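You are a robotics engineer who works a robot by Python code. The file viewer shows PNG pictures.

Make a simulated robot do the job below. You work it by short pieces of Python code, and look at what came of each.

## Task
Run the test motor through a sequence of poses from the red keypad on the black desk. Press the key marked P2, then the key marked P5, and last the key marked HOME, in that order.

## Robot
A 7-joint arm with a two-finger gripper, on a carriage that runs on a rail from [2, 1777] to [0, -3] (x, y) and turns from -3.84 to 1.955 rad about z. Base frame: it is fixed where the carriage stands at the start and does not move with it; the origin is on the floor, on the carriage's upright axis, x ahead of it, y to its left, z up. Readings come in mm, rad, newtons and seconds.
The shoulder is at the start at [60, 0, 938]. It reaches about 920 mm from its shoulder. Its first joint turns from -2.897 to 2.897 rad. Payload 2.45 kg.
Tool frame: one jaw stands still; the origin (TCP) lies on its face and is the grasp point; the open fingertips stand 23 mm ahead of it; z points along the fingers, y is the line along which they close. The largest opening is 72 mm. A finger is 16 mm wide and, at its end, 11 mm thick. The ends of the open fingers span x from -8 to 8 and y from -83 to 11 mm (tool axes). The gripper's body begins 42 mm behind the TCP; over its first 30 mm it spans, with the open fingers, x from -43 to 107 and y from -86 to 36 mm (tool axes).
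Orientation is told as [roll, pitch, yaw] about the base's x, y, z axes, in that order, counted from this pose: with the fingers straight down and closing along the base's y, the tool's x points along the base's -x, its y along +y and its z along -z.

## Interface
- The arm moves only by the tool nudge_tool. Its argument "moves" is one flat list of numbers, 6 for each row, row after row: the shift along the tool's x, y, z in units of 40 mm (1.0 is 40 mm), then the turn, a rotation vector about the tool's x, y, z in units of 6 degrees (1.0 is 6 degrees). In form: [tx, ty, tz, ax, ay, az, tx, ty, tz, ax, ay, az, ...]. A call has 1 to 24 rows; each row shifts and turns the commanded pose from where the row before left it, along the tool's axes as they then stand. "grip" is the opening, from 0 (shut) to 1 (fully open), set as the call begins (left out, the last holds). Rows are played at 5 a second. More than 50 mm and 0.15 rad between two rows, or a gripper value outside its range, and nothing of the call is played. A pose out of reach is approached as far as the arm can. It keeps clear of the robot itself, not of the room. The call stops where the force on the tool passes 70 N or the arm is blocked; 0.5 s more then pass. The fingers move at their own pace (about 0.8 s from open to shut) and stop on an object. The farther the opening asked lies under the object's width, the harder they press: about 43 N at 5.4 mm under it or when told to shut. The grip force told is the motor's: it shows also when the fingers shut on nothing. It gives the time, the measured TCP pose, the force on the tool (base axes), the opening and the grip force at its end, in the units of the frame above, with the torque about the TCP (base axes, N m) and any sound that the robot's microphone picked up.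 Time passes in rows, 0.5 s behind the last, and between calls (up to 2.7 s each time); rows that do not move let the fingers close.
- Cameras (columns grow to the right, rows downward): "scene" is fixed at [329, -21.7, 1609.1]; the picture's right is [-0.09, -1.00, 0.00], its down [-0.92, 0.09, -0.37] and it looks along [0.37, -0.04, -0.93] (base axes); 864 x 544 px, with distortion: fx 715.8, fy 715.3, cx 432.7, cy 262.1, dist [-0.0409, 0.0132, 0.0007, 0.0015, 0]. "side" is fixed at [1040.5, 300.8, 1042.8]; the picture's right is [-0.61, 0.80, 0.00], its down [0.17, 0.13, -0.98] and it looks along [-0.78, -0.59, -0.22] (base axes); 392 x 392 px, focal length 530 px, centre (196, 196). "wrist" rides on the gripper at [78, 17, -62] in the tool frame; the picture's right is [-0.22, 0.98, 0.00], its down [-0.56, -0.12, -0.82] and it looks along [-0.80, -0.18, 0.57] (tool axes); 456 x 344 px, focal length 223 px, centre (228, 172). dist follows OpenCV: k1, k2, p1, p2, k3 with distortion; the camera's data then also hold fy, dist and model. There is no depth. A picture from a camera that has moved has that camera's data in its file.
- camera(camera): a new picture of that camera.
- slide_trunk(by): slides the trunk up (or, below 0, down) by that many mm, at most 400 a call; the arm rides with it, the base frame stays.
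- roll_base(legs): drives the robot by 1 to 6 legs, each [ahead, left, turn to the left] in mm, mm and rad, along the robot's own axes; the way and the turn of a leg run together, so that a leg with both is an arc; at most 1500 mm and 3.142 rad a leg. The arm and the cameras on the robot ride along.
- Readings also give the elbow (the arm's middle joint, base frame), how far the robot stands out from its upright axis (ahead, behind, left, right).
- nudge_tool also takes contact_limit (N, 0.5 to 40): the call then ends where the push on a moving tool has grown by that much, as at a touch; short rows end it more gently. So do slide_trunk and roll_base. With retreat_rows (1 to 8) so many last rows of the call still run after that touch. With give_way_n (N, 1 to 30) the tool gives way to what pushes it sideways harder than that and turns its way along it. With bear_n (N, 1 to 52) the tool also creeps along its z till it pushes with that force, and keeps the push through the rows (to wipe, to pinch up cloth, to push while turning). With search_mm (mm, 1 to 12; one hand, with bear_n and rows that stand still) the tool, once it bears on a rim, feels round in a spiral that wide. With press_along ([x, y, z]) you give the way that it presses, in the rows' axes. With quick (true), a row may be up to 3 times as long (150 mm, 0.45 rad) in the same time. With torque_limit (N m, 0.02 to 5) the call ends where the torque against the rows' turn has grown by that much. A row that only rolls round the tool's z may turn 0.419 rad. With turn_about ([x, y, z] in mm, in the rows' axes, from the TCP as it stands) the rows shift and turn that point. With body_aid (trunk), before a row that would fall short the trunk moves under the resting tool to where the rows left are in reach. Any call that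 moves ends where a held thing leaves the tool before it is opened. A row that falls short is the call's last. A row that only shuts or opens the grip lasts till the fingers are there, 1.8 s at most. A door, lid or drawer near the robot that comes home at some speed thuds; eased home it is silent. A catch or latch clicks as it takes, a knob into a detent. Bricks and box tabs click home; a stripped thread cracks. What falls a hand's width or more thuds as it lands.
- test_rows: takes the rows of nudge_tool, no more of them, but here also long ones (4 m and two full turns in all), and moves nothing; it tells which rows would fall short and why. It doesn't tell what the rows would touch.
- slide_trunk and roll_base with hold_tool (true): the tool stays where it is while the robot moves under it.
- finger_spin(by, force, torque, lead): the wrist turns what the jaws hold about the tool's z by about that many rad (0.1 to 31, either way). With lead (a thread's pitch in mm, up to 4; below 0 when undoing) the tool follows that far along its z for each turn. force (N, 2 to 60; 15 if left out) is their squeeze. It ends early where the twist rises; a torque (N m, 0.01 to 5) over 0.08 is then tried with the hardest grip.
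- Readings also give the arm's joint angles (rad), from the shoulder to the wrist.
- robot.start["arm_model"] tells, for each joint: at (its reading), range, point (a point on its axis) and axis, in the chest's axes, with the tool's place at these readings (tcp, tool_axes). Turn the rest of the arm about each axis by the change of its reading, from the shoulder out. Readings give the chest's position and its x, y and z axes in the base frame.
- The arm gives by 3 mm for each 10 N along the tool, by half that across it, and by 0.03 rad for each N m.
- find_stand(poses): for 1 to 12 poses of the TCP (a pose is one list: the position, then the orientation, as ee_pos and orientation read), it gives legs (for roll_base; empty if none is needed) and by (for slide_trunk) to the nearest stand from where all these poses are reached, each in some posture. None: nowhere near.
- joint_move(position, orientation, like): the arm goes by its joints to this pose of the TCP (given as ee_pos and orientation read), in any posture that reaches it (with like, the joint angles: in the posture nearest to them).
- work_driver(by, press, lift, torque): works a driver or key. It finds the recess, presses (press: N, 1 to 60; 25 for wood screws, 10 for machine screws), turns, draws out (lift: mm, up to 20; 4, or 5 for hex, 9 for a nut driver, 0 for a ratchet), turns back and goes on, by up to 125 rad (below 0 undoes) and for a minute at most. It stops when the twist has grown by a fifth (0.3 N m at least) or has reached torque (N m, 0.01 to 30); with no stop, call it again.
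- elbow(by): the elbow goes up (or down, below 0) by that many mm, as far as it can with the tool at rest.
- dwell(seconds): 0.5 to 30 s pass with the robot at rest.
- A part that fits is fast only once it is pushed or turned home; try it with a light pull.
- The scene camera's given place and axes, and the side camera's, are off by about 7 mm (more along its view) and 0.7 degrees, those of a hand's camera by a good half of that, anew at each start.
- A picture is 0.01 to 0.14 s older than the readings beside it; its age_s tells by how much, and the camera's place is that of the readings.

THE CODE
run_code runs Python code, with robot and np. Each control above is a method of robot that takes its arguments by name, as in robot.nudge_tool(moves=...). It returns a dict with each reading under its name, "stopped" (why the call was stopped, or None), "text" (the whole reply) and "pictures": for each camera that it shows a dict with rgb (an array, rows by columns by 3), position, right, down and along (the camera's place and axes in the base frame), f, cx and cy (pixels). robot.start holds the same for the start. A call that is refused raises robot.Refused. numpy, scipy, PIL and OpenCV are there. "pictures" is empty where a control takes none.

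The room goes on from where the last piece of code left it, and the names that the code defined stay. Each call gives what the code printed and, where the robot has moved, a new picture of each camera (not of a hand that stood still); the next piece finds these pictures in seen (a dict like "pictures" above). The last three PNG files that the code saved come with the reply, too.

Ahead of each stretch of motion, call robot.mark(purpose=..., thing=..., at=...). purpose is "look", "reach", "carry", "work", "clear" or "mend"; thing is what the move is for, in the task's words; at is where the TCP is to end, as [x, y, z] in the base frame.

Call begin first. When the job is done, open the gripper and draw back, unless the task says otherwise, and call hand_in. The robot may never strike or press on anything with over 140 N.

Request:
begin()

```text
The code runs in /workdir/runs/start0.
clock: 0.0
ee_pos: [317.3, -320.0, 1018.2]
orientation: [-0.001, 0.001, -0.002]
wrist_force: [0.5, 0.0, -0.1]
torque: [0.0, -0.05, -0.01]
width: 71.9
finger_force: 0.1
joint angles: [0.873, 0.182, -0.023, 1.913, -0.335, 1.23, -1.237]
elbow: [132.1, -85.2, 1331.1]
trunk travel left (down, up): [-421.0, 169.0]
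robot x, y, heading: [-1.8, -0.8, -0.003]
stands out: [378.0, 228.0, 1987.0, 406.0]
chest position: [-0.6, 0.6, 936.8]
chest axes: [[1.0, 0.0, 0.0], [0.0, 1.0, 0.0], [0.0, 0.0, 1.0]]
at 0 s; pictures: scene, wrist, side
```

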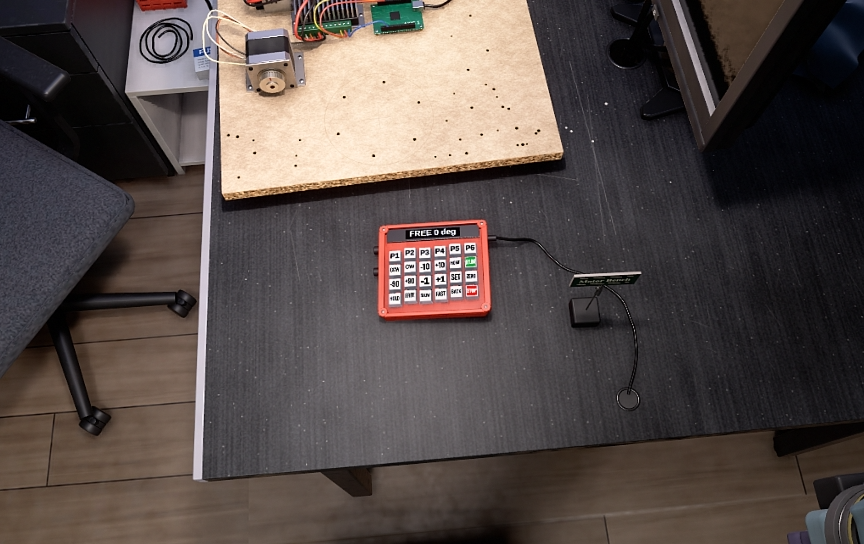

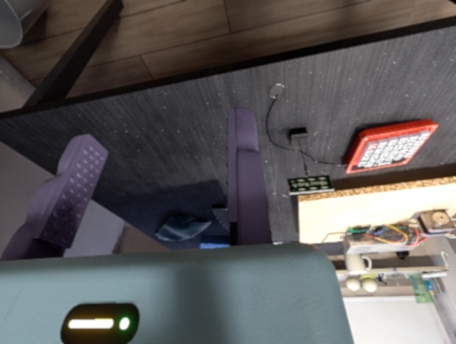

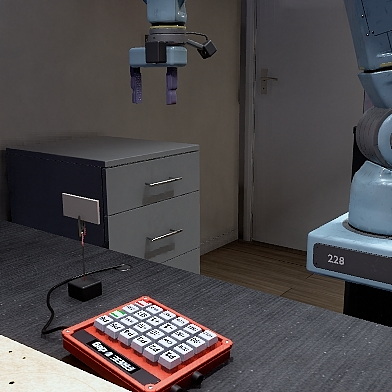

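```python
from PIL import Image
import cv2
S=robot.start
print({k:v for k,v in S.items() if k not in('pictures','text')})
P=S['pictures']
for k,p in P.items(): print(k,{a:b for a,b in p.items() if a!='rgb'})
def crop(p,box,s,name):
    im=Image.fromarray(np.asarray(p['rgb']).astype(np.uint8)).crop(box)
    im=im.resize((im.width*s,im.height*s),Image.BICUBIC); im.save(name)
crop(P['scene'],(365,210,505,330),8,'a.png')
crop(P['side'],(50,280,250,392),6,'b.png')
crop(P['wrist'],(270,100,456,210),6,'c.png')
```

```text
{'stopped': None, 'clock': 0.0, 'ee_pos': [317.3, -320.0, 1018.2], 'orientation': [-0.001, 0.001, -0.002], 'wrist_force': [0.5, 0.0, -0.1], 'torque': [0.0, -0.05, -0.01], 'width': 71.9, 'finger_force': 0.1, 'joint angles': [0.873, 0.182, -0.023, 1.913, -0.335, 1.23, -1.237], 'elbow': [132.1, -85.2, 1331.1], 'trunk travel left (down, up)': [-421.0, 169.0], 'robot x, y, heading': [-1.8, -0.8, -0.003], 'stands out': [378.0, 228.0, 1987.0, 406.0], 'chest position': [-0.6, 0.6, 936.8], 'chest axes': [[1.0, 0.0, 0.0], [0.0, 1.0, 0.0], [0.0, 0.0, 1.0]], 'arm_model': {'at': [0.87336, 0.18221, -0.02304, 1.9134, -0.33475, 1.22958, -1.23796], 'range': [[-2.86234, 2.86234], [-1.46608, 2.05949], [-2.56563, 2.56563], [0.03491, 2.56563], [-2.86234, 2.86234], [-2.86234, 2.86234], [-3.00197, 3.00197]], 'point': [[60.0, 0.0, -168.4], [60.0, 0.0, 0.0], [74.2, -16.9, 119.7], [130.7, -85.8, 392.2], [198.7, -170.9, 373.4], [317.5, -320.1, 263.0], [317.5, -320.1, 193.0]], 'axis': [[0.0, 0.0, -1.0], [0.7665, 0.6423, 0.0], [0.1163, -0.1388, 0.9835], [0.7808, 0.6247, -0.0042], [0.539, -0.6771, -0.501], [0.8184, 0.2829, -0.5002], [0.0, 0.0, -1.0]], 'slides': [False, False, False, False, False, False, False], 'tcp': [317.5, -320.1, 81.4], 'tool_axes': [[-1.0, 0.0, 0.0], [0.0, 1.0, 0.0],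 [0.0, 0.0, -1.0]]}}
scene {'position': array([ 329. ,  -21.7, 1609.1]), 'right': array([-0.0947, -0.9955,  0.    ]), 'down': array([-0.9236,  0.0878, -0.3732]), 'along': array([ 0.3716, -0.0353, -0.9277]), 'f': 715.8, 'cx': 432.7, 'cy': 262.1, 'fy': 715.3, 'dist': array([-0.0409,  0.0132,  0.0007,  0.0015,  0.    ]), 'model': 'radial', 'age_s': 0.015}
wrist {'position': array([ 240. , -302.3, 1082.2]), 'right': array([2.182e-01, 9.759e-01, 2.000e-04]), 'down': array([ 0.56  , -0.1253,  0.819 ]), 'along': array([ 0.7993, -0.1787, -0.5738]), 'f': 222.8, 'cx': 228.0, 'cy': 172.0, 'age_s': 0.019}
side {'position': array([1040.5,  300.8, 1042.8]), 'right': array([-0.6063,  0.7952,  0.    ]), 'down': array([ 0.1718,  0.131 , -0.9764]), 'along': array([-0.7764, -0.592 , -0.2161]), 'f': 529.6, 'cx': 196.0, 'cy': 196.0, 'age_s': 0.024}
at 0 s; pictures: a.png, b.png, c.png
```

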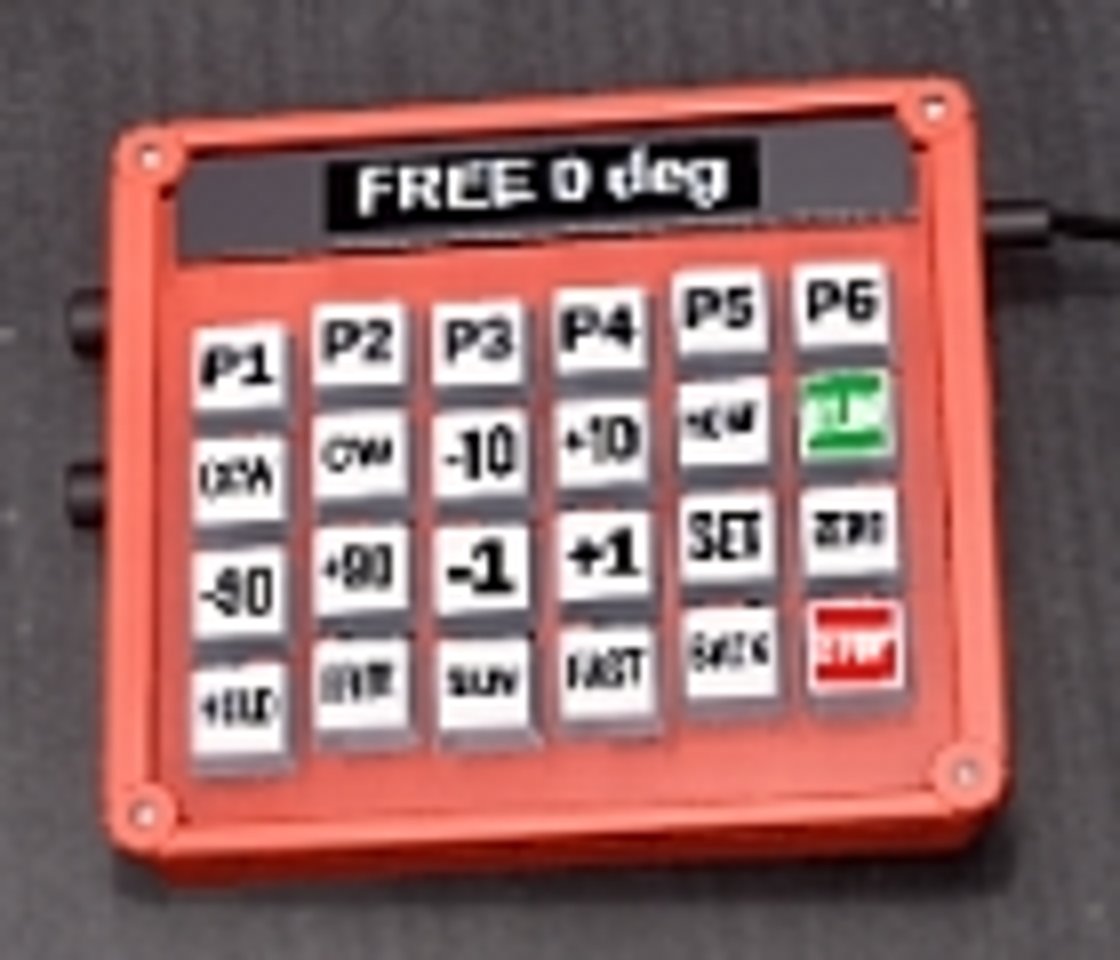

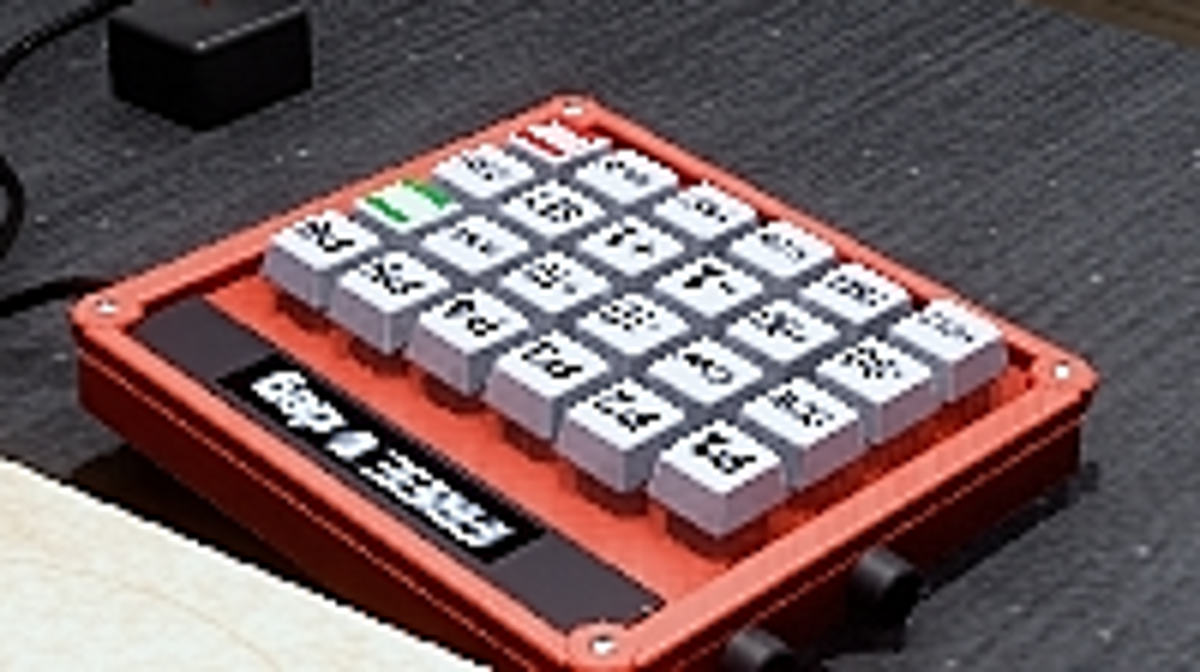

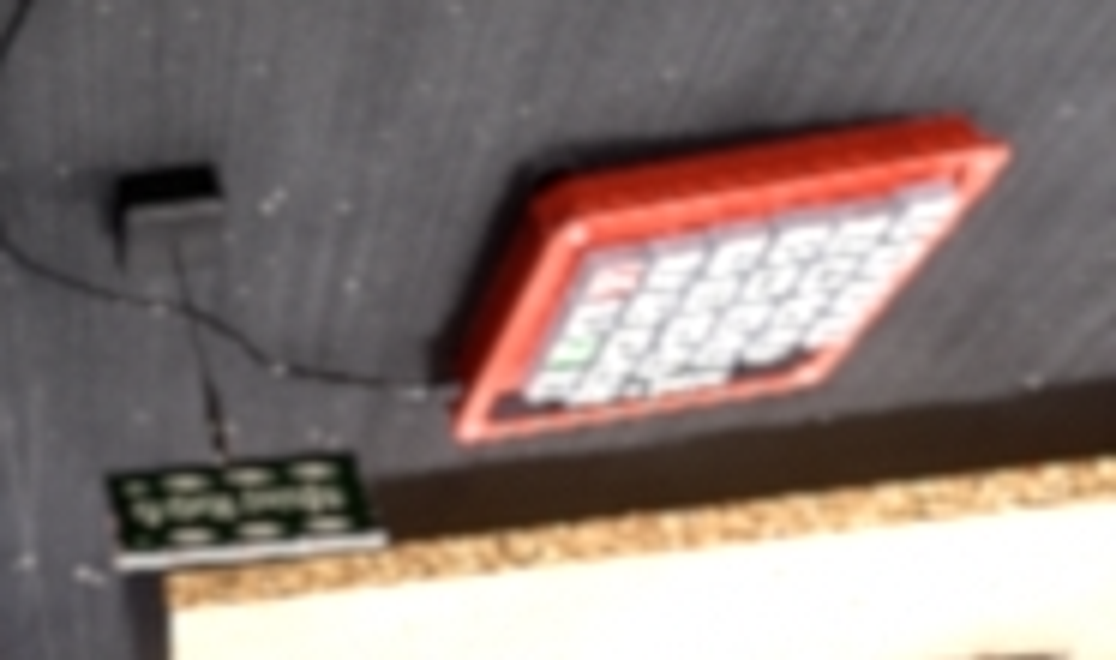

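```python
def ray(p,uv):
    u,v=uv
    if 'dist' in p:
        K=np.array([[p['f'],0,p['cx']],[0,p['fy'],p['cy']],[0,0,1]])
        x,y=cv2.undistortPoints(np.array([[[u,v]]],float),K,np.array(p['dist']))[0,0]
    else: x,y=(u-p['cx'])/p['f'],(v-p['cy'])/p['f']
    d=x*np.array(p['right'])+y*np.array(p['down'])+np.array(p['along'])
    return np.array(p['position'],float),d/np.linalg.norm(d)
def proj(p,X):
    d=np.atleast_2d(X)-p['position']
    z=d@p['along']; x=d@p['right']/z; y=d@p['down']/z
    if 'dist' in p:
        k1,k2,p1,p2,k3=p['dist']; r2=x*x+y*y; k=1+k1*r2+k2*r2**2
        x,y=x*k+2*p1*x*y+p2*(r2+2*x*x), y*k+p1*(r2+2*y*y)+2*p2*x*y
    return np.c_[p['cx']+p['f']*x,p['cy']+p.get('fy',p['f'])*y]
def tri(rs):
    A=np.zeros((3,3));b=np.zeros(3)
    for o,d in rs:
        M=np.eye(3)-np.outer(d,d);A+=M;b+=M@o
    X=np.linalg.solve(A,b)
    return X,[round(float(np.linalg.norm(np.cross(X-o,d))),1) for o,d in rs]
sa=lambda x,y:(365+x/8-.5,210+y/8-.5)
sb=lambda x,y:(50+x/6-.5,280+y/6-.5)
sc=lambda x,y:(270+x/6-.5,100+y/6-.5)
pts={'TL':(sa(149,158),sb(602,645),sc(812,372)),'TR':(sa(934,107),sb(104,305),sc(470,432)),'BL':(sa(144,815),sb(1062,371),sc(997,150)),'BR':(sa(965,773),sb(572,108),sc(575,233)),
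'P1':(sa(238,367),sb(720,459)),'P2':(sa(359,345),sb(624,412)),'P3':(sa(479,343),sb(549,363)),'P4':(sa(599,330),sb(470,322)),'P5':(sa(719,310),sb(392,276)),'P6':(sa(840,304),sb(325,238)),
'HOME':(sa(723,423),sb(475,243)),'HOLD':(sa(236,711),sb(948,328)),'STOP':(sa(854,645),sb(560,142),sc(615,277)),'RUN':(sa(845,412),sb(405,203),sc(573,350))}
for k,v in pts.items():
    rs=[ray(P[c],uv) for c,uv in zip(('scene','side','wrist'),v)]
    print(k,*[np.round(a,1) for a in tri(rs[:2])], *( [np.round(a,1) for a in tri(rs)] if len(rs)>2 else []))
crop(P['side'],(110,0,240,120),8,'a.png')
crop(P['wrist'],(0,80,300,270),4,'b.png')
crop(P['scene'],(550,250,670,340),8,'c.png')
```

```text
TL [719.    4.5 767.1] [1.6 1.6] [720.    4.6 768.9] [2.9 1.2 2.3]
TR [ 710.1 -121.4  781.1] [2. 2.] [ 711.1 -121.7  782.8] [3.6 1.  3.1]
BL [607.1  13.  768.5] [1.3 1.3] [607.6  13.3 769.5] [1.7 1.4 1. ]
BR [ 597.9 -112.6  782.4] [1.9 1.9] [ 599.3 -112.9  783.9] [3.4 0.9 3. ]
P1 [677.4  -7.2 775.7] [1.4 1.4]
P2 [678.6 -26.7 778.1] [1.8 1.8]
P3 [676.4 -45.6 780.1] [1.9 1.9]
P4 [676.2 -64.5 781.8] [2. 2.]
P5 [676.6 -83.3 785. ] [2. 2.]
P6 [ 675.2 -102.1  786.3] [1.9 1.9]
HOME [657.5 -81.8 784.6] [1.7 1.7]
HOLD [619.8  -2.7 777.1] [1.5 1.5]
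STOP [618.4 -97.5 786.4] [1.4 1.4] [619.6 -97.5 788. ] [2.9 0.9 2.7]
RUN [ 656.7 -100.6  786.8] [1.7 1.7] [ 657.7 -100.7  788.3] [3.  1.  2.5]
at 0 s; pictures: a.png, b.png, c.png
```

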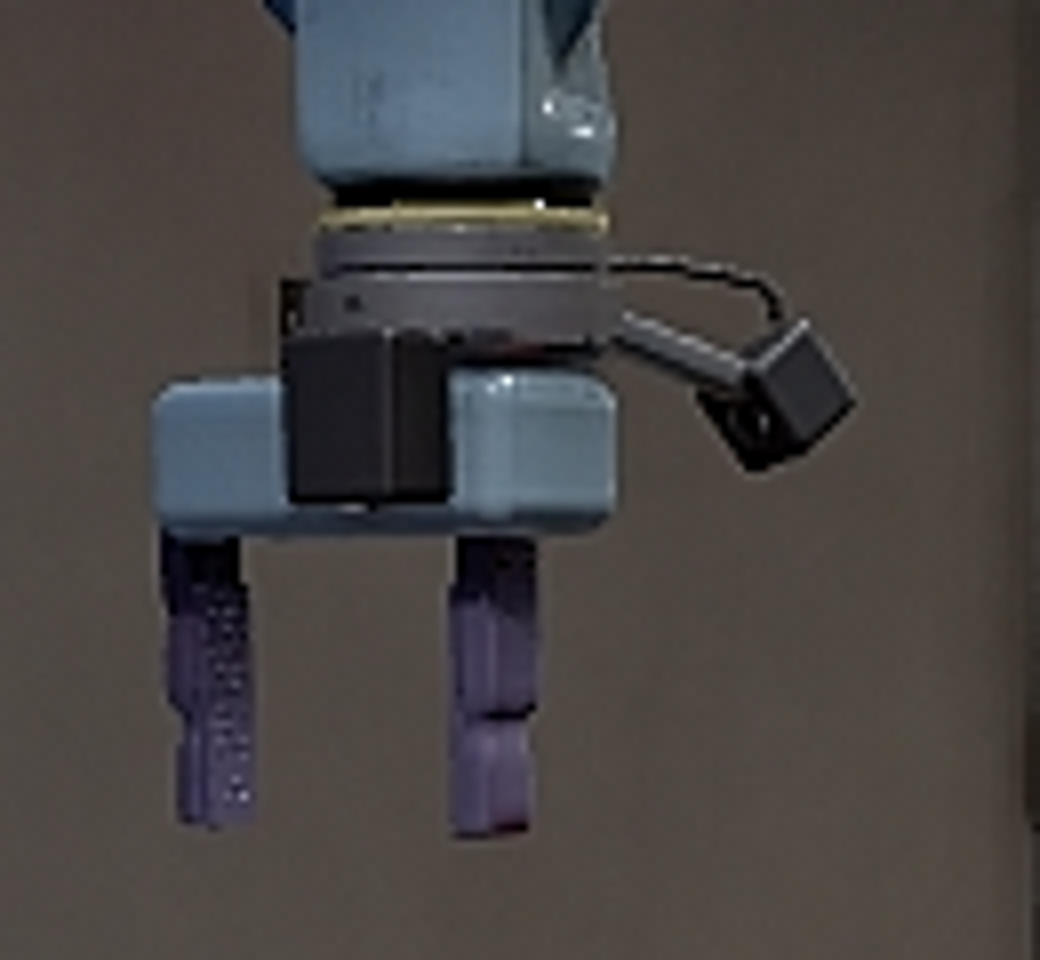

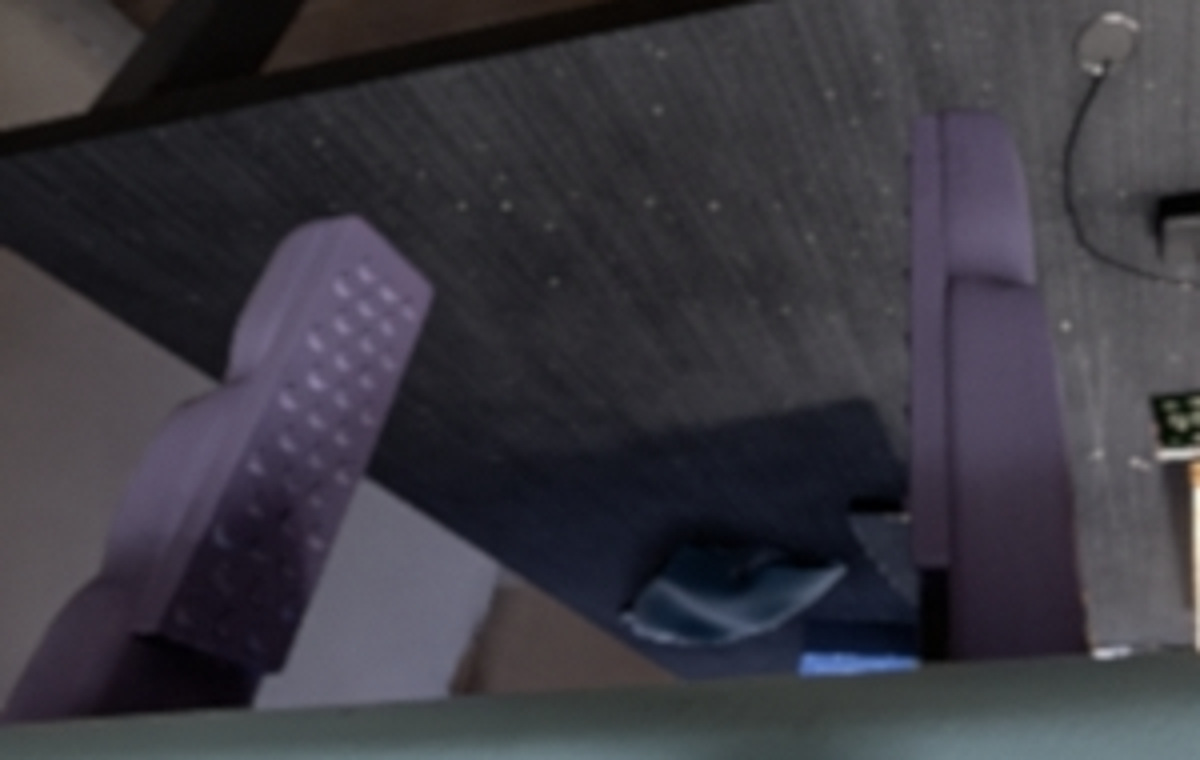

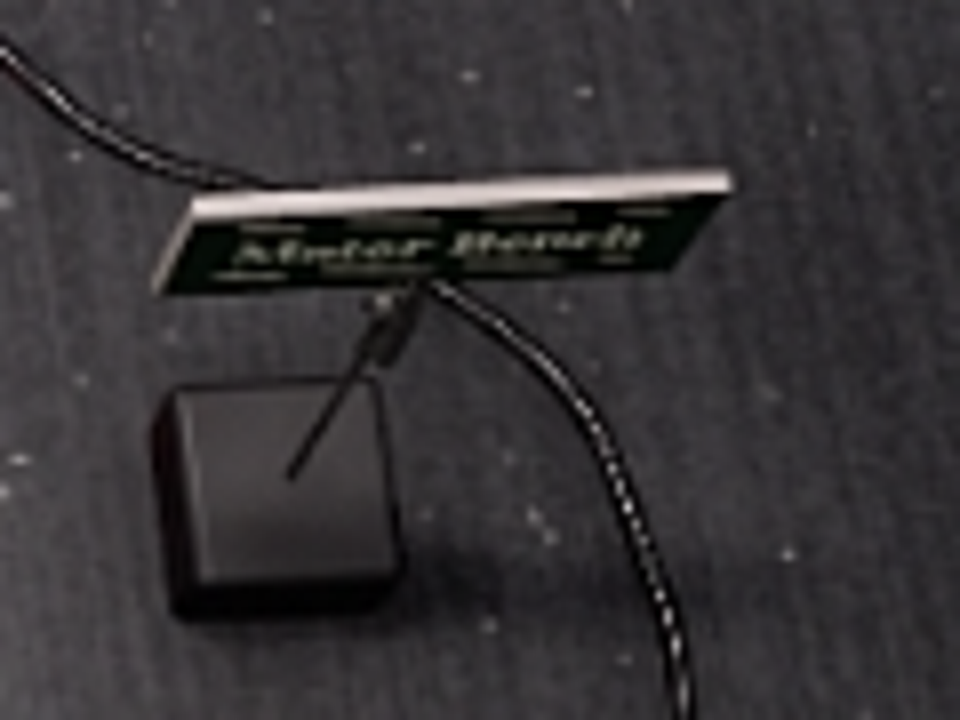

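```python
from scipy.spatial.transform import Rotation as Ro
sd=lambda x,y:(550+x/8-.5,250+y/8-.5)
for n,a,b in (('signL',sd(195,205),(99,201)),('signR',sd(730,180),(63,194))):
    print(n,tri([ray(P['scene'],a),ray(P['side'],b)]))
X3={k:tri([ray(P[c],uv) for c,uv in zip(('scene','side'),v)])[0] for k,v in pts.items()}
ey=X3['TL']-X3['TR']+X3['BL']-X3['BR']; ey/=np.linalg.norm(ey)
ex=X3['TL']-X3['BL']+X3['TR']-X3['BR']; ex-=ey*(ex@ey); ex/=np.linalg.norm(ex)
nz=np.cross(ex,ey); RK=np.c_[ex,ey,nz]
print(np.degrees(Ro.from_matrix(RK).as_euler('xyz')))
for k in X3: print(k,np.round(RK.T@(X3[k]-X3['P2']),1))
R0=np.diag([-1.,1,-1])
Rof=lambda o:Ro.from_euler('xyz',o).as_matrix()@R0
RT=RK@Ro.from_euler('x',-9,degrees=True).as_matrix()@R0
print('tool ori',Ro.from_matrix(RT@R0).as_euler('xyz'), 'other finger height',nz@RT@np.array([0,-82,0]))
TIP=np.array([0,6.,23])
def rows_for(p,R,wps):
    out=[]
    for q,Q in wps:
        out+=list(R.T@(q-p)/40)+list(np.degrees(Ro.from_matrix(R.T@Q).as_rotvec())/6); p,R=q,Q
    return [float(a) for a in out]
p0=np.array(S['ee_pos']);Rs=Rof(S['orientation'])
p1=X3['P2']+nz*35-RT@TIP
c=p1+nz*90+np.array([-40,-10,0])
N=20;rv=Ro.from_matrix(Rs.T@RT).as_rotvec()
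tt=np.linspace(0,1,400);B=np.array([(1-t)**2*p0+2*t*(1-t)*c+t*t*p1 for t in tt]);L=np.r_[0,np.cumsum(np.linalg.norm(np.diff(B,axis=0),axis=1))]
wps=[]
for i in range(1,N+1):
    s=i/N;s=s*s*(3-2*s)
    wps.append((np.array([np.interp(s*L[-1],L,B[:,j]) for j in range(3)]),Rs@Ro.from_rotvec(rv*s).as_matrix()))
rows=rows_for(p0,Rs,wps)
print(np.round([w[0] for w in wps]),np.linalg.norm(np.reshape(rows,(-1,6))[:,:3],axis=1).max()*40)
print(robot.test_rows(moves=rows)['text'])
```

```text
signL (array([ 588.50790914, -199.61781185,  889.22052301]), [0.8, 0.8])
signR (array([ 586.17196472, -273.25485956,  888.02255567]), [1.4, 1.4])
[-6.31383939  0.72752371 -4.18531401]
TL [38.2 35.  -6.8]
TR [ 38.3 -92.   -6.7]
BL [-74.1  35.3  -6.7]
BR [-74.2 -91.4  -6.8]
P1 [-2.6 19.5 -0.3]
P2 [0. 0. 0.]
P3 [ -0.8 -19.1  -0.1]
P4 [  0.4 -38.   -0.5]
P5 [  2.  -57.    0.6]
P6 [  2.  -75.9  -0.1]
HOME [-17.1 -56.8  -0. ]
HOLD [-60.4  19.7   0.3]
STOP [-55.  -75.3  -0.7]
RUN [-16.6 -75.8   0.1]
tool ori [-0.26727692  0.01269768 -0.07304751] other finger height 12.82762613329893
[[ 320. -318. 1017.]
 [ 328. -310. 1015.]
 [ 340. -299. 1012.]
 [ 356. -285. 1007.]
 [ 375. -267. 1001.]
 [ 397. -247.  994.]
 [ 422. -225.  986.]
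 [ 448. -202.  977.]
 [ 475. -178.  967.]
 [ 503. -154.  957.]
 [ 531. -130.  945.]
 [ 558. -107.  933.]
 [ 584.  -86.  919.]
 [ 608.  -66.  906.]
 [ 630.  -50.  891.]
 [ 649.  -37.  877.]
 [ 663.  -29.  862.]
 [ 673.  -24.  849.]
 [ 678.  -23.  840.]
 [ 680.  -23.  837.]] 38.42594107404939
every row is in reach
at 0 s; pictures: scene, wrist, side
```

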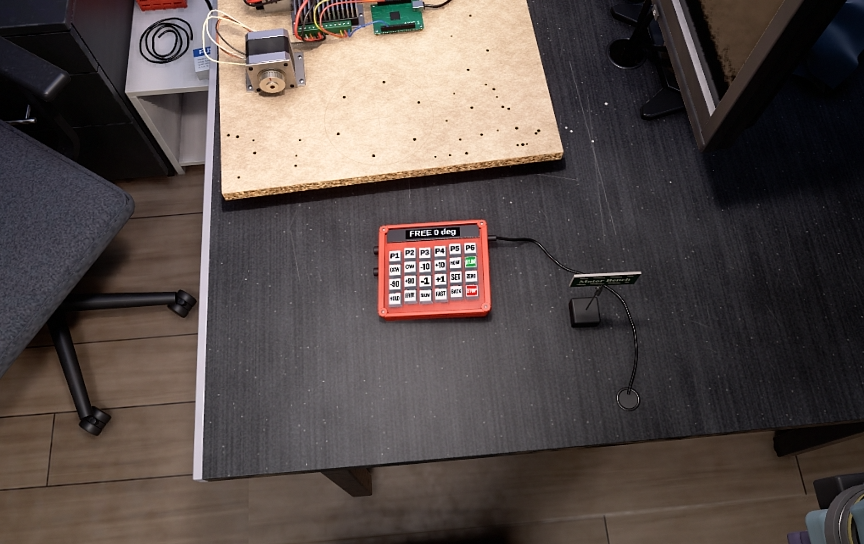

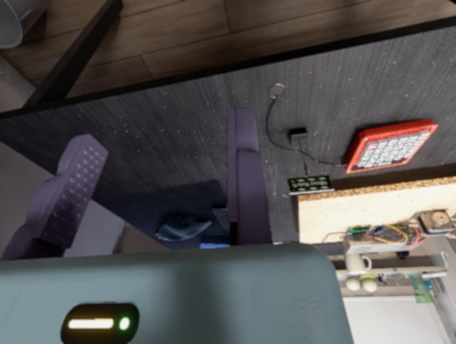

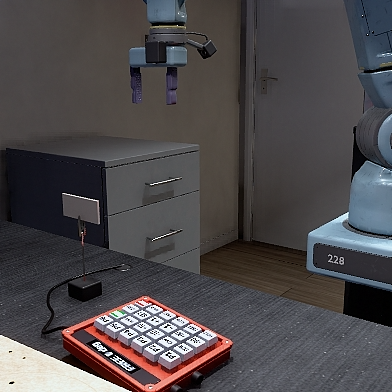

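```python
c=p1+nz*115+np.array([-40,0,0])
B=np.array([(1-t)**2*p0+2*t*(1-t)*c+t*t*p1 for t in tt]);L=np.r_[0,np.cumsum(np.linalg.norm(np.diff(B,axis=0),axis=1))]
wps=[]
for i in range(1,N+1):
    s=i/N;s=s*s*(3-2*s)
    wps.append((np.array([np.interp(s*L[-1],L,B[:,j]) for j in range(3)]),Rs@Ro.from_rotvec(rv*s).as_matrix()))
rows=rows_for(p0,Rs,wps)
robot.mark(purpose="reach",thing="key marked P2",at=[float(a) for a in p1])
r=robot.nudge_tool(moves=rows);print(r['text'],p1)
r1=r
Q1={k:robot.camera(camera=k)['pictures'][k] for k in('scene','side','wrist')}
crop(Q1['wrist'],(0,0,456,270),3,'a.png')
crop(Q1['side'],(50,230,250,392),6,'b.png')
print({a:b for a,b in Q1['wrist'].items() if a!='rgb'})
```

```text
clock: 4.5
ee_pos: [680.1, -22.3, 840.5]
orientation: [-0.264, 0.009, -0.07]
wrist_force: [0.5, 0.4, 0.3]
torque: [0.02, 0.01, 0.0]
width: 71.9
finger_force: 0.0
joint angles: [-0.019, 0.876, 0.042, 1.3, -0.681, 1.213, -0.03]
elbow: [398.3, 8.0, 1166.9]
joints allow a turn about the tool's z of: [4.887, -3.142]
trunk travel left (down, up): [-421.0, 169.0]
robot x, y, heading: [-1.8, -0.8, -0.003]
stands out: [738.0, 228.0, 1987.0, 219.0]
chest position: [-0.6, 0.6, 936.8]
chest axes: [[1.0, 0.0, 0.0001], [0.0, 1.0, 0.0], [-0.0001, 0.0, 1.0]] [679.62231652 -22.64560346 836.68678599]
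{'position': array([605. ,  16.8, 897. ]), 'right': array([ 0.2826,  0.9238, -0.2581]), 'down': array([0.5707, 0.0543, 0.8193]), 'along': array([ 0.771 , -0.3788, -0.5119]), 'f': 222.8, 'cx': 228.0, 'cy': 172.0, 'age_s': 0.032}
at 4 s; pictures: scene, wrist, side, a.png, b.png
```

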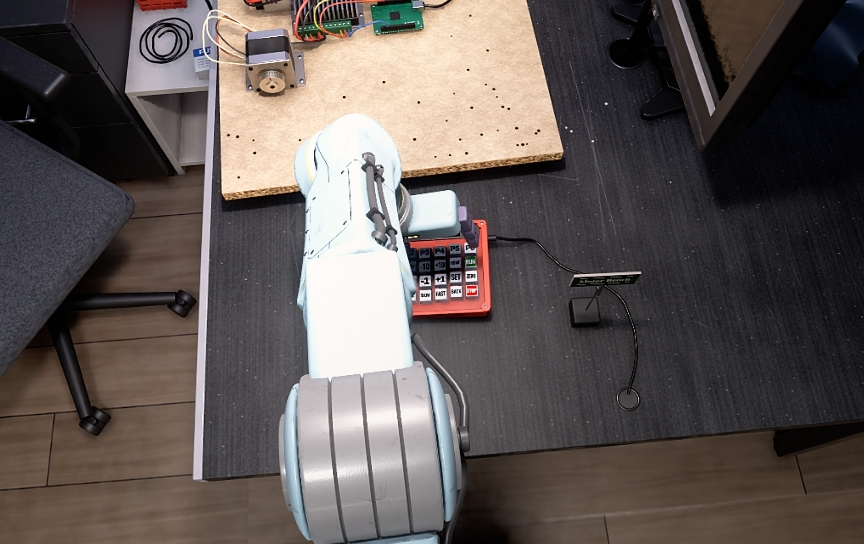

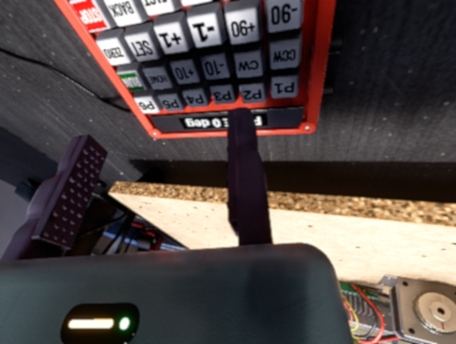

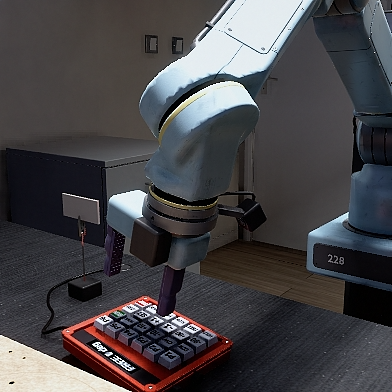

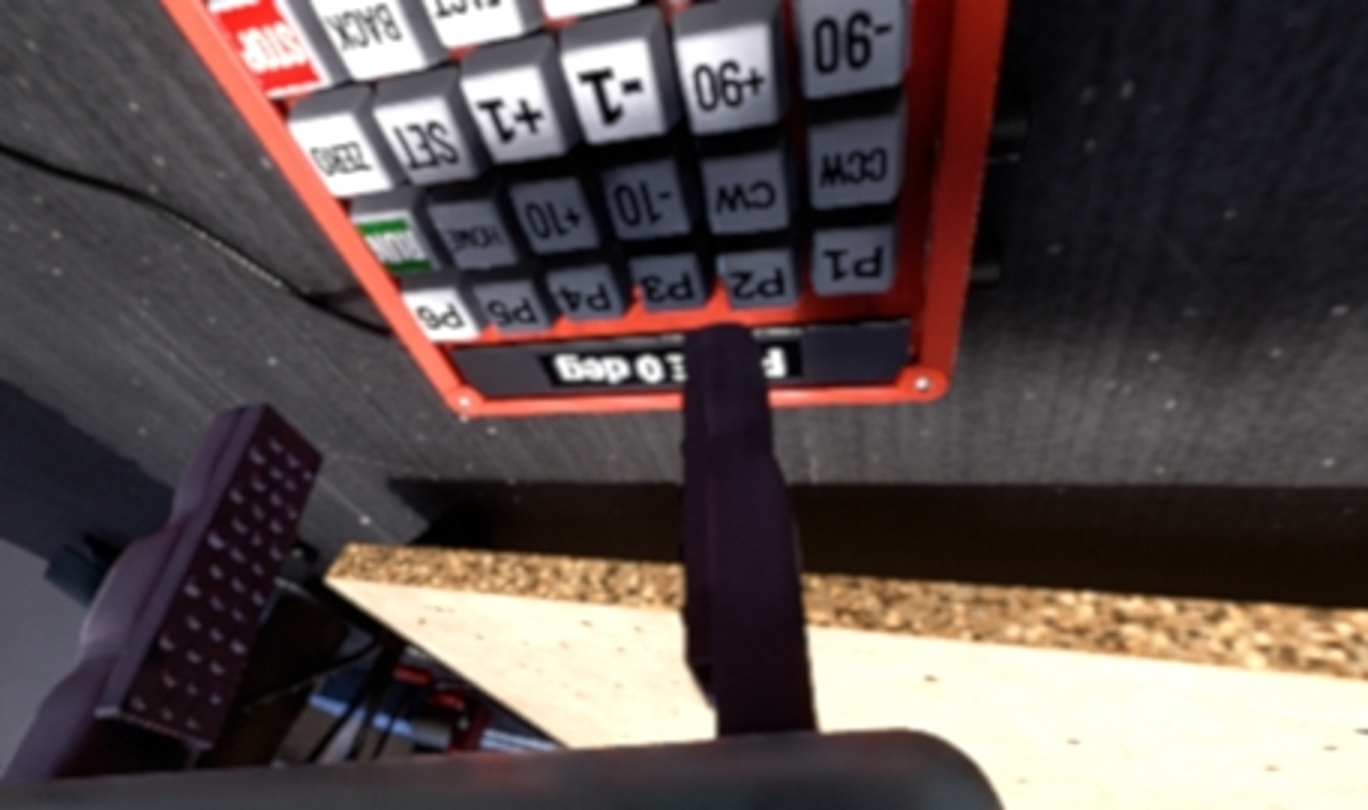

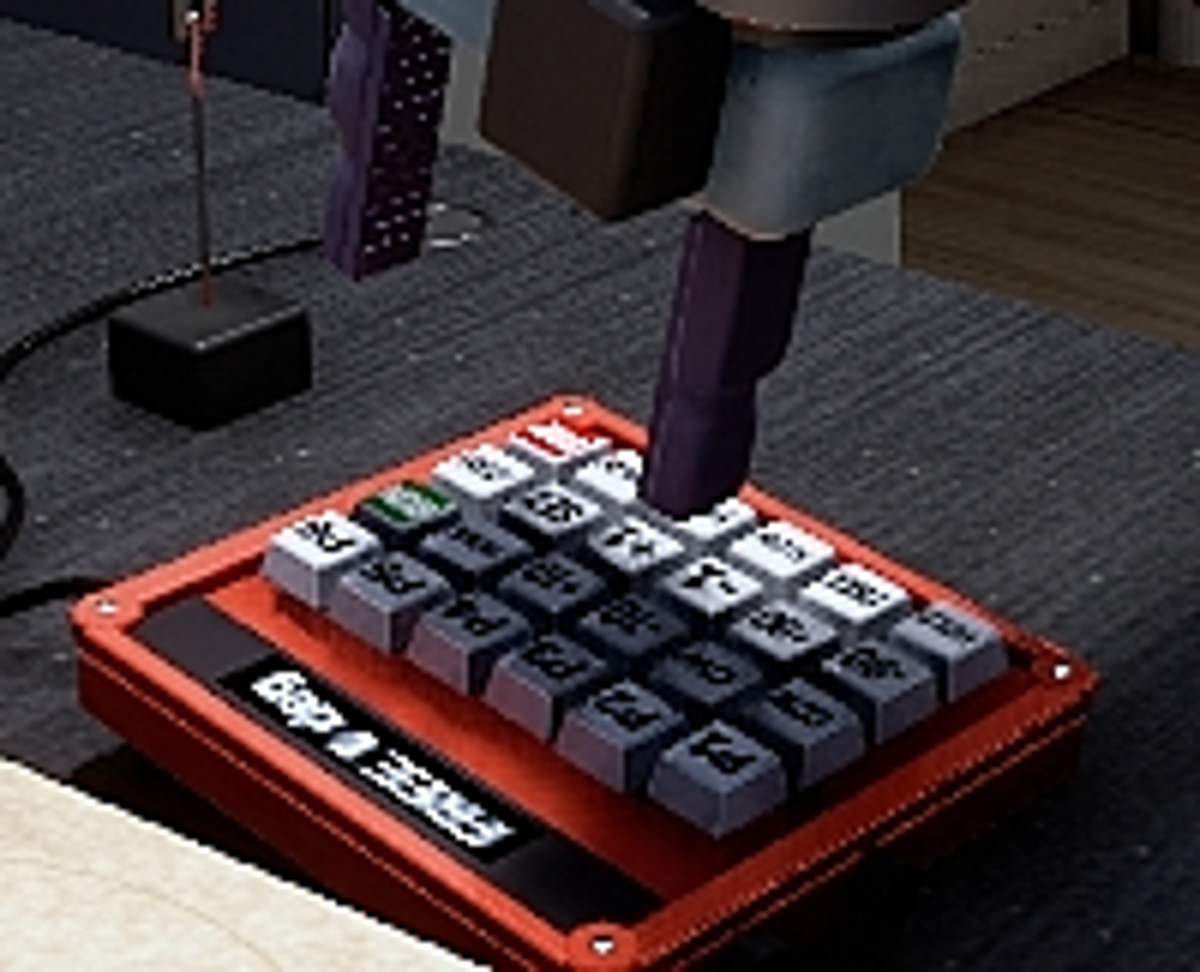

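```python
rc=robot.camera(camera='wrist');print(rc['text']);print({a:b for a,b in rc['pictures']['wrist'].items() if a!='rgb'})
print({a:b for a,b in seen['wrist'].items() if a!='rgb'})
from PIL import ImageDraw
def over(p,box,s,name,Xs=(),g=1.0):
    a=(np.asarray(p['rgb'])/255.)**g*255
    im=Image.fromarray(a.astype(np.uint8)).crop(box); im=im.resize((im.width*s,im.height*s),Image.BICUBIC)
    d=ImageDraw.Draw(im)
    if len(Xs):
      for u,v in proj(p,np.array(Xs)):
        x=(u+.5-box[0])*s;y=(v+.5-box[1])*s; d.ellipse((x-3,y-3,x+3,y+3),fill=(0,255,0))
    im.save(name)
pm=np.array(r1['ee_pos']);Rm=Rof(r1['orientation'])
print(Rm.T@(Q1['wrist']['position']-pm), Rs.T@(P['wrist']['position']-p0))
F=np.array([[x,y,23] for x in(-8,8) for y in(0,11,-72,-83)],float)
Xs=list(X3.values())+list(pm+F@Rm.T)
over(Q1['wrist'],(50,0,330,180),5,'a.png',Xs,.6)
over(Q1['side'],(90,240,210,380),8,'b.png',Xs,.6)
over(P['side'],(120,50,200,120),12,'c.png',list(p0+F@Rs.T),.6)
```

```text
taken
{'position': array([605. ,  16.8, 897. ]), 'right': array([ 0.2826,  0.9238, -0.2581]), 'down': array([0.5707, 0.0543, 0.8193]), 'along': array([ 0.771 , -0.3788, -0.5119]), 'f': 222.8, 'cx': 228.0, 'cy': 172.0, 'age_s': 0.032}
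{'position': array([605. ,  16.8, 897. ]), 'right': array([ 0.2826,  0.9238, -0.2581]), 'down': array([0.5707, 0.0543, 0.8193]), 'along': array([ 0.771 , -0.3788, -0.5119]), 'f': 222.8, 'cx': 228.0, 'cy': 172.0, 'age_s': 0.032}
[ 78.15619375  18.02179694 -62.67291452] [ 77.3992067   17.48143331 -63.94014617]
at 4 s; pictures: a.png, b.png, c.png
```

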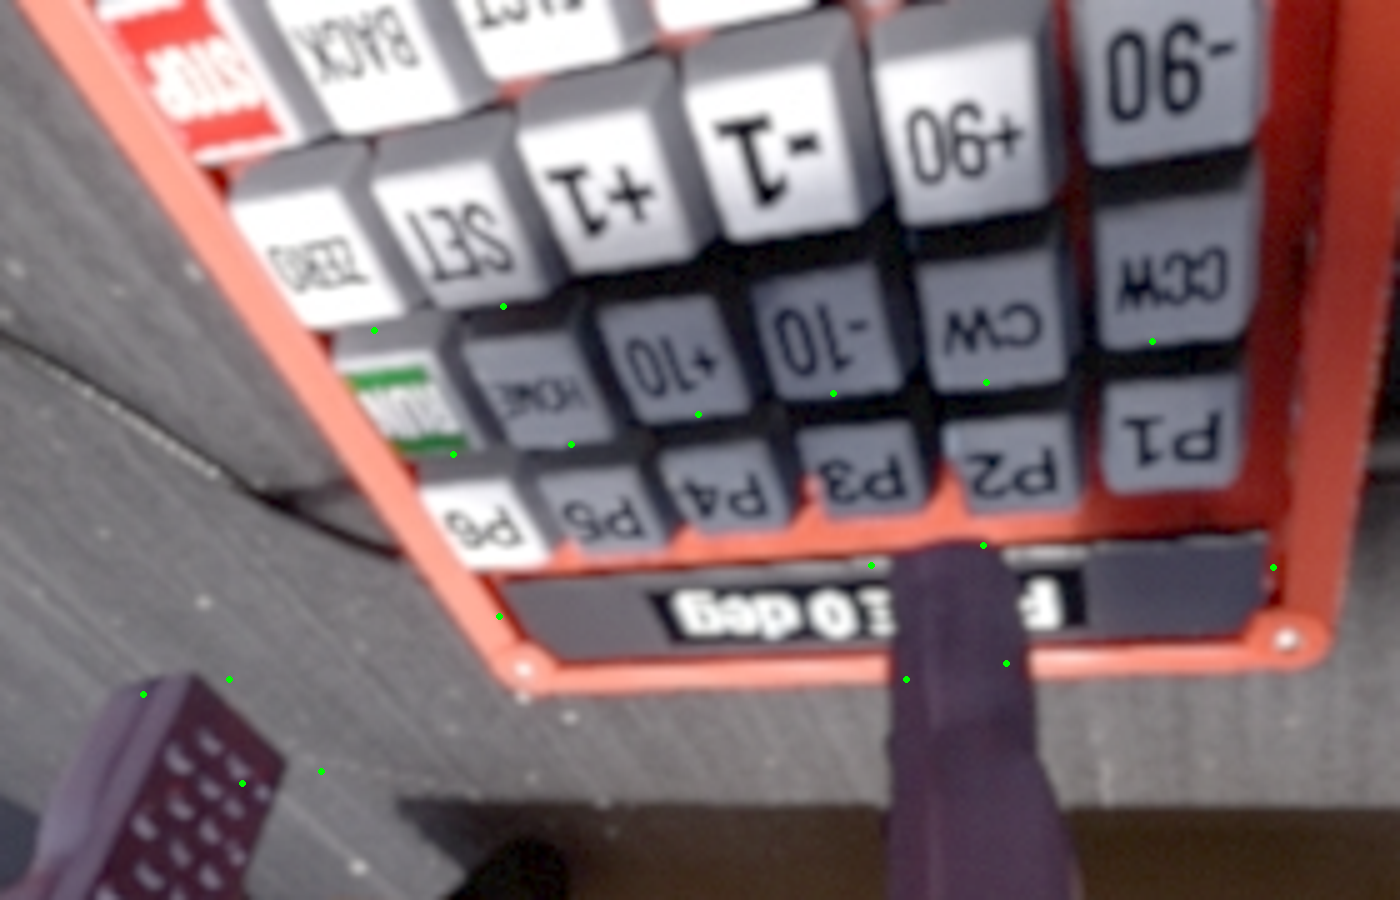

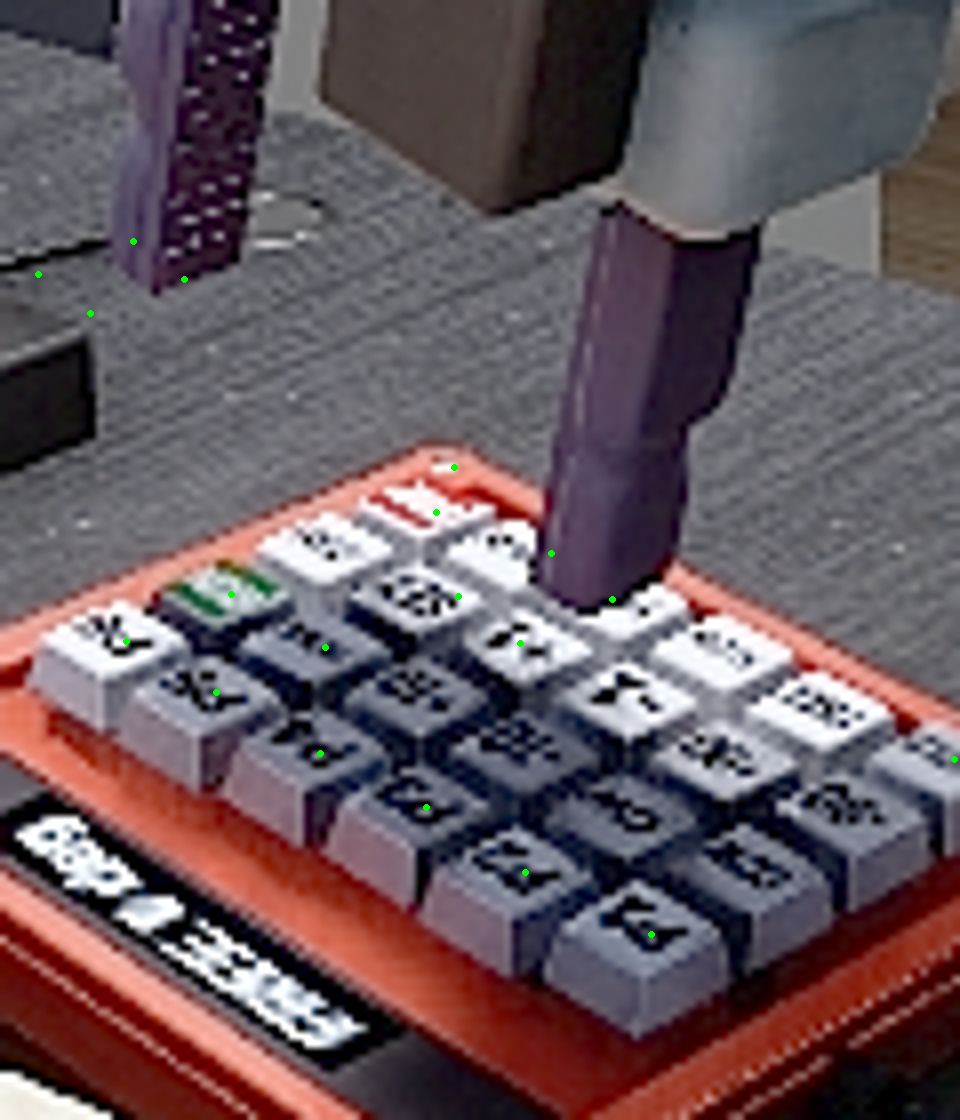

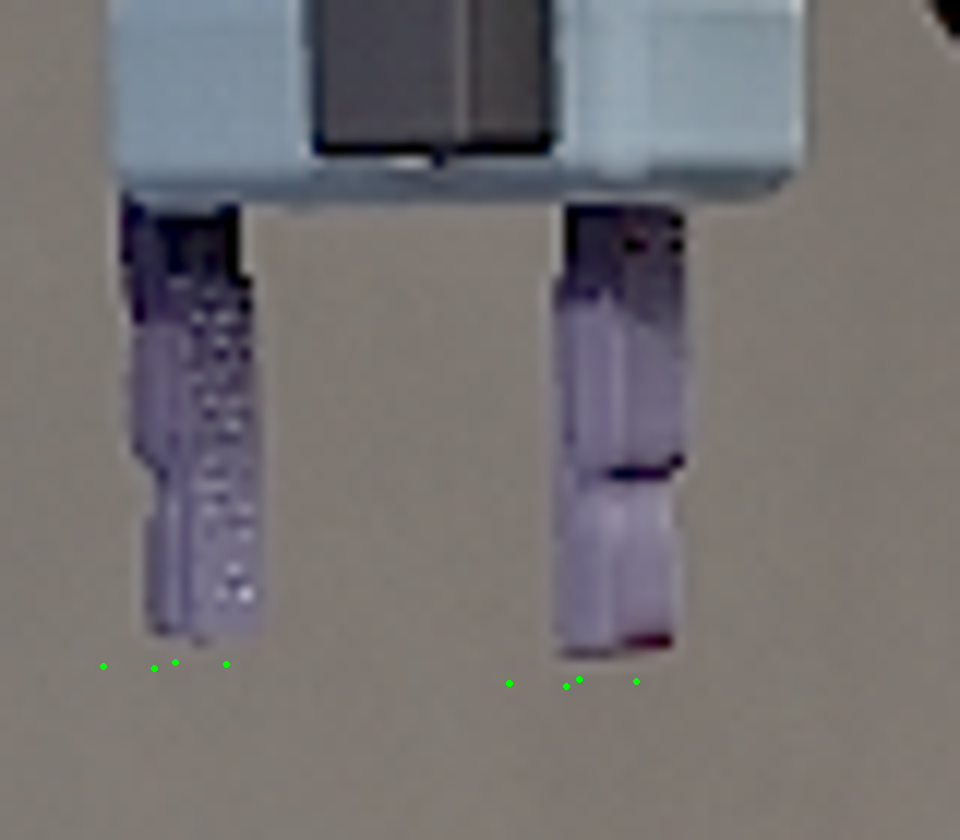

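```python
from scipy.optimize import least_squares
w1=lambda x,y:(50+x/5-.5,y/5-.5)
s1=lambda x,y:(90+x/8-.5,240+y/8-.5)
s0=lambda x,y:(120+x/12-.5,50+y/12-.5)
Ksc=[[(238,367),(359,345),(479,343),(599,330),(719,310),(840,304)],[(237,481),(359,456),(480,454),(601,441),(723,423),(845,412)],[(236,594),(359,569),(481,568),(604,556),(727,536),(849,530)],[(236,711),(359,686),(483,686),(607,672),(731,652),(854,645)]]
Ksd=[[(720,459),(624,412),(549,363),(470,322),(392,276),(325,238)],[(804,413),(707,367),(631,324),(555,282),(475,243),(405,203)],[(877,368),(782,329),(708,287),(630,246),(552,208),(484,170)],[(948,328),(855,292),(782,250),(704,211),(627,176),(560,140)]]
Kw=[[(1172,438),(1013,468),(863,471),(726,491),(603,515),(487,527)],[(1172,277),(993,325),(826,336),(675,362),(537,393),(410,409)],[(1171,70),(964,138),(772,158),(603,197),(455,240),(320,262)],[None,None,None,None,(358,48),(205,70)]]
obs=[]
for i in range(4):
  for j in range(6):
    obs.append(('scene',('k',i,j),sa(*Ksc[i][j]),.4)); obs.append(('side',('k',i,j),sb(*Ksd[i][j]),.5))
    if Kw[i][j]: obs.append((1,('k',i,j),w1(*Kw[i][j]),.6))
for n,k in enumerate(('TL','TR','BL','BR')):
    obs+=[('scene',('s',n),pts[k][0],.3),('side',('s',n),pts[k][1],.3),(0,('s',n),pts[k][2],.7)]
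obs+=[(1,('s',0),w1(1287,639),.4),(1,('s',1),w1(523,669),.4)]
obs+=[(1,('f',1,(8,-72,23)),w1(192,674),.8),(1,('f',1,(-8,-72,23)),w1(286,765),.8),(1,('f',1,(8,0,23)),w1(892,553),.8),
('side',('f',1,(-8,-72,23)),s1(157,296),.6),('side',('f',1,(8,-72,23)),s1(240,262),.6),('side',('f',1,(-8,0,23)),s1(531,582),.6),
('side',('f',0,(-8,-72,23)),s0(195,645),.6),('side',('f',0,(8,-72,23)),s0(263,638),.6),('side',('f',0,(-8,0,23)),s0(556,658),.6)]
def CR(p): return np.c_[p['right'],p['down'],p['along']]
# tool poses: mean of the reading and of what the camera's data imply
Rc=Ro.from_matrix(np.array([Rs.T@CR(P['wrist']),Rm.T@CR(Q1['wrist'])])).mean().as_matrix(); tc=np.array([77.8,17.4,-62.4])
def toolpose(r,p):
    Ra=Rof(r['orientation']);Rb=CR(p)@Rc.T
    R=Ro.from_matrix(np.array([Ra,Rb])).mean().as_matrix()
    return (np.array(r['ee_pos'])+p['position']-R@tc)/2,R
TP=[toolpose(S,P['wrist']),toolpose(r1,Q1['wrist'])]
rot=lambda v:Ro.from_rotvec(v).as_matrix()
def model(x):
    cams={}
    for n,k in enumerate(('scene','side')):
        p=dict(P[k]);R=CR(p);p['position']=p['position']+R@x[6*n:6*n+3];R=R@rot(x[6*n+3:6*n+6]);p['right'],p['down'],p['along']=R.T;cams[k]=p
    T=[(t+x[40+6*n:43+6*n],rot(x[43+6*n:46+6*n])@R) for n,(t,R) in enumerate(TP)]
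    for n,(t,R) in enumerate(T):
        p=dict(P['wrist']);p['position']=t+R@(tc+x[12:15]);p['right'],p['down'],p['along']=(R@Rc@rot(x[15:18])).T;cams[n]=p
    o=X3['P2']+x[18:21];Rk=RK@rot(x[21:24]);st=np.r_[x[26],0,x[27:31]]
    def pt(d):
        if d[0]=='k': return o+Rk@np.array([-d[1]*(19+x[24])+st[d[2]],-(d[2]-1)*(19+x[25]),0])
        if d[0]=='s': return o+Rk@np.array([38+x[31] if d[1]<2 else -74+x[32],35+x[33] if d[1]%2==0 else -92+x[34],-7+x[35]])
        t,R=T[d[1]];f=np.array(d[2],float);f[0]+=np.sign(f[0])*x[36];f[2]+=x[37];f[1]+=x[38] if f[1]<-30 else x[39]
        return t+R@f
    return cams,T,pt,Rk
def res(x):
    cams,T,pt,Rk=model(x)
    sig=np.r_[[4,4,8,.008,.008,.008]*2,[2.5]*3,[.005]*3,[100]*3,[1]*3,1,1,[10]*10,.5,.5,.7,.4,([.8]*3+[.002]*3)*len(TP)]
    return np.r_[np.concatenate([(proj(cams[c],pt(d))[0]-uv)/s for c,d,uv,s in obs]),x/sig]
def solve():
    global sol,cams,T,pt,Rk
    sol=least_squares(res,np.zeros(40+6*len(TP)),x_scale='jac');x=sol.x
    cams,T,pt,Rk=model(x);np.set_printoptions(suppress=True,precision=3,linewidth=150)
    print(x,'rms',np.sqrt(np.mean(sol.fun**2)))
    print('sd',np.sqrt(np.diag(np.linalg.inv(sol.jac.T@sol.jac)))[18:21])
    for n,d in(('P2',('k',0,1)),('P5',('k',0,4)),('HOME',('k',1,4))):print(n,pt(d),'tip rel',Rk.T@(T[-1][0]+T[-1][1]@TIP-pt(d)))
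    print(np.degrees(Ro.from_matrix(Rk).as_euler('xyz')))
    for o_,e in zip(obs,sol.fun[:2*len(obs)].reshape(-1,2)):
        if np.abs(e).max()>1.8 or o_[1][0]=='f':print(o_[:2],e)
solve()
crop(Q1['scene'],(400,180,500,280),9,'a.png')
```

```text
[ 1.442 -4.576 -2.09   0.01  -0.001 -0.001 -4.906 -2.399 -7.503 -0.007 -0.002  0.003 -3.165 -1.7    3.238 -0.009  0.002  0.001 12.643 -0.015  1.95
  0.006 -0.01  -0.002  0.101  0.155 -2.894 -0.931  0.094  2.159  2.16   0.214 -0.414 -0.106 -0.646  0.231 -0.433 -0.068 -1.38   0.565  0.525  0.033
  0.362  0.001 -0.001 -0.001 -0.842  0.164 -0.56  -0.001 -0.     0.   ] rms 0.6176982654607897
sd [0.888 0.932 1.006]
P2 [691.222 -26.732 780.086] tip rel [-12.722  -0.054  36.335]
P5 [689.158 -83.888 786.071] tip rel [-14.882  57.412  36.335]
HOME [670.109 -82.474 786.112] tip rel [ 4.219 57.412 36.335]
[-5.983  0.123 -4.245]
(1, ('k', 3, 5)) [-1.621  2.25 ]
(0, ('s', 2)) [-1.153  2.023]
(1, ('f', 1, (8, -72, 23))) [ 1.173 -0.151]
(1, ('f', 1, (-8, -72, 23))) [ 1.294 -0.322]
(1, ('f', 1, (8, 0, 23))) [-0.993 -0.658]
('side', ('f', 1, (-8, -72, 23))) [-0.792 -1.159]
('side', ('f', 1, (8, -72, 23))) [-0.053 -0.681]
('side', ('f', 1, (-8, 0, 23))) [-0.33  -1.218]
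('side', ('f', 0, (-8, -72, 23))) [-0.002 -0.1  ]
('side', ('f', 0, (8, -72, 23))) [-0.084  0.294]
('side', ('f', 0, (-8, 0, 23))) [0.294 0.083]
at 4 s; pictures: a.png
```

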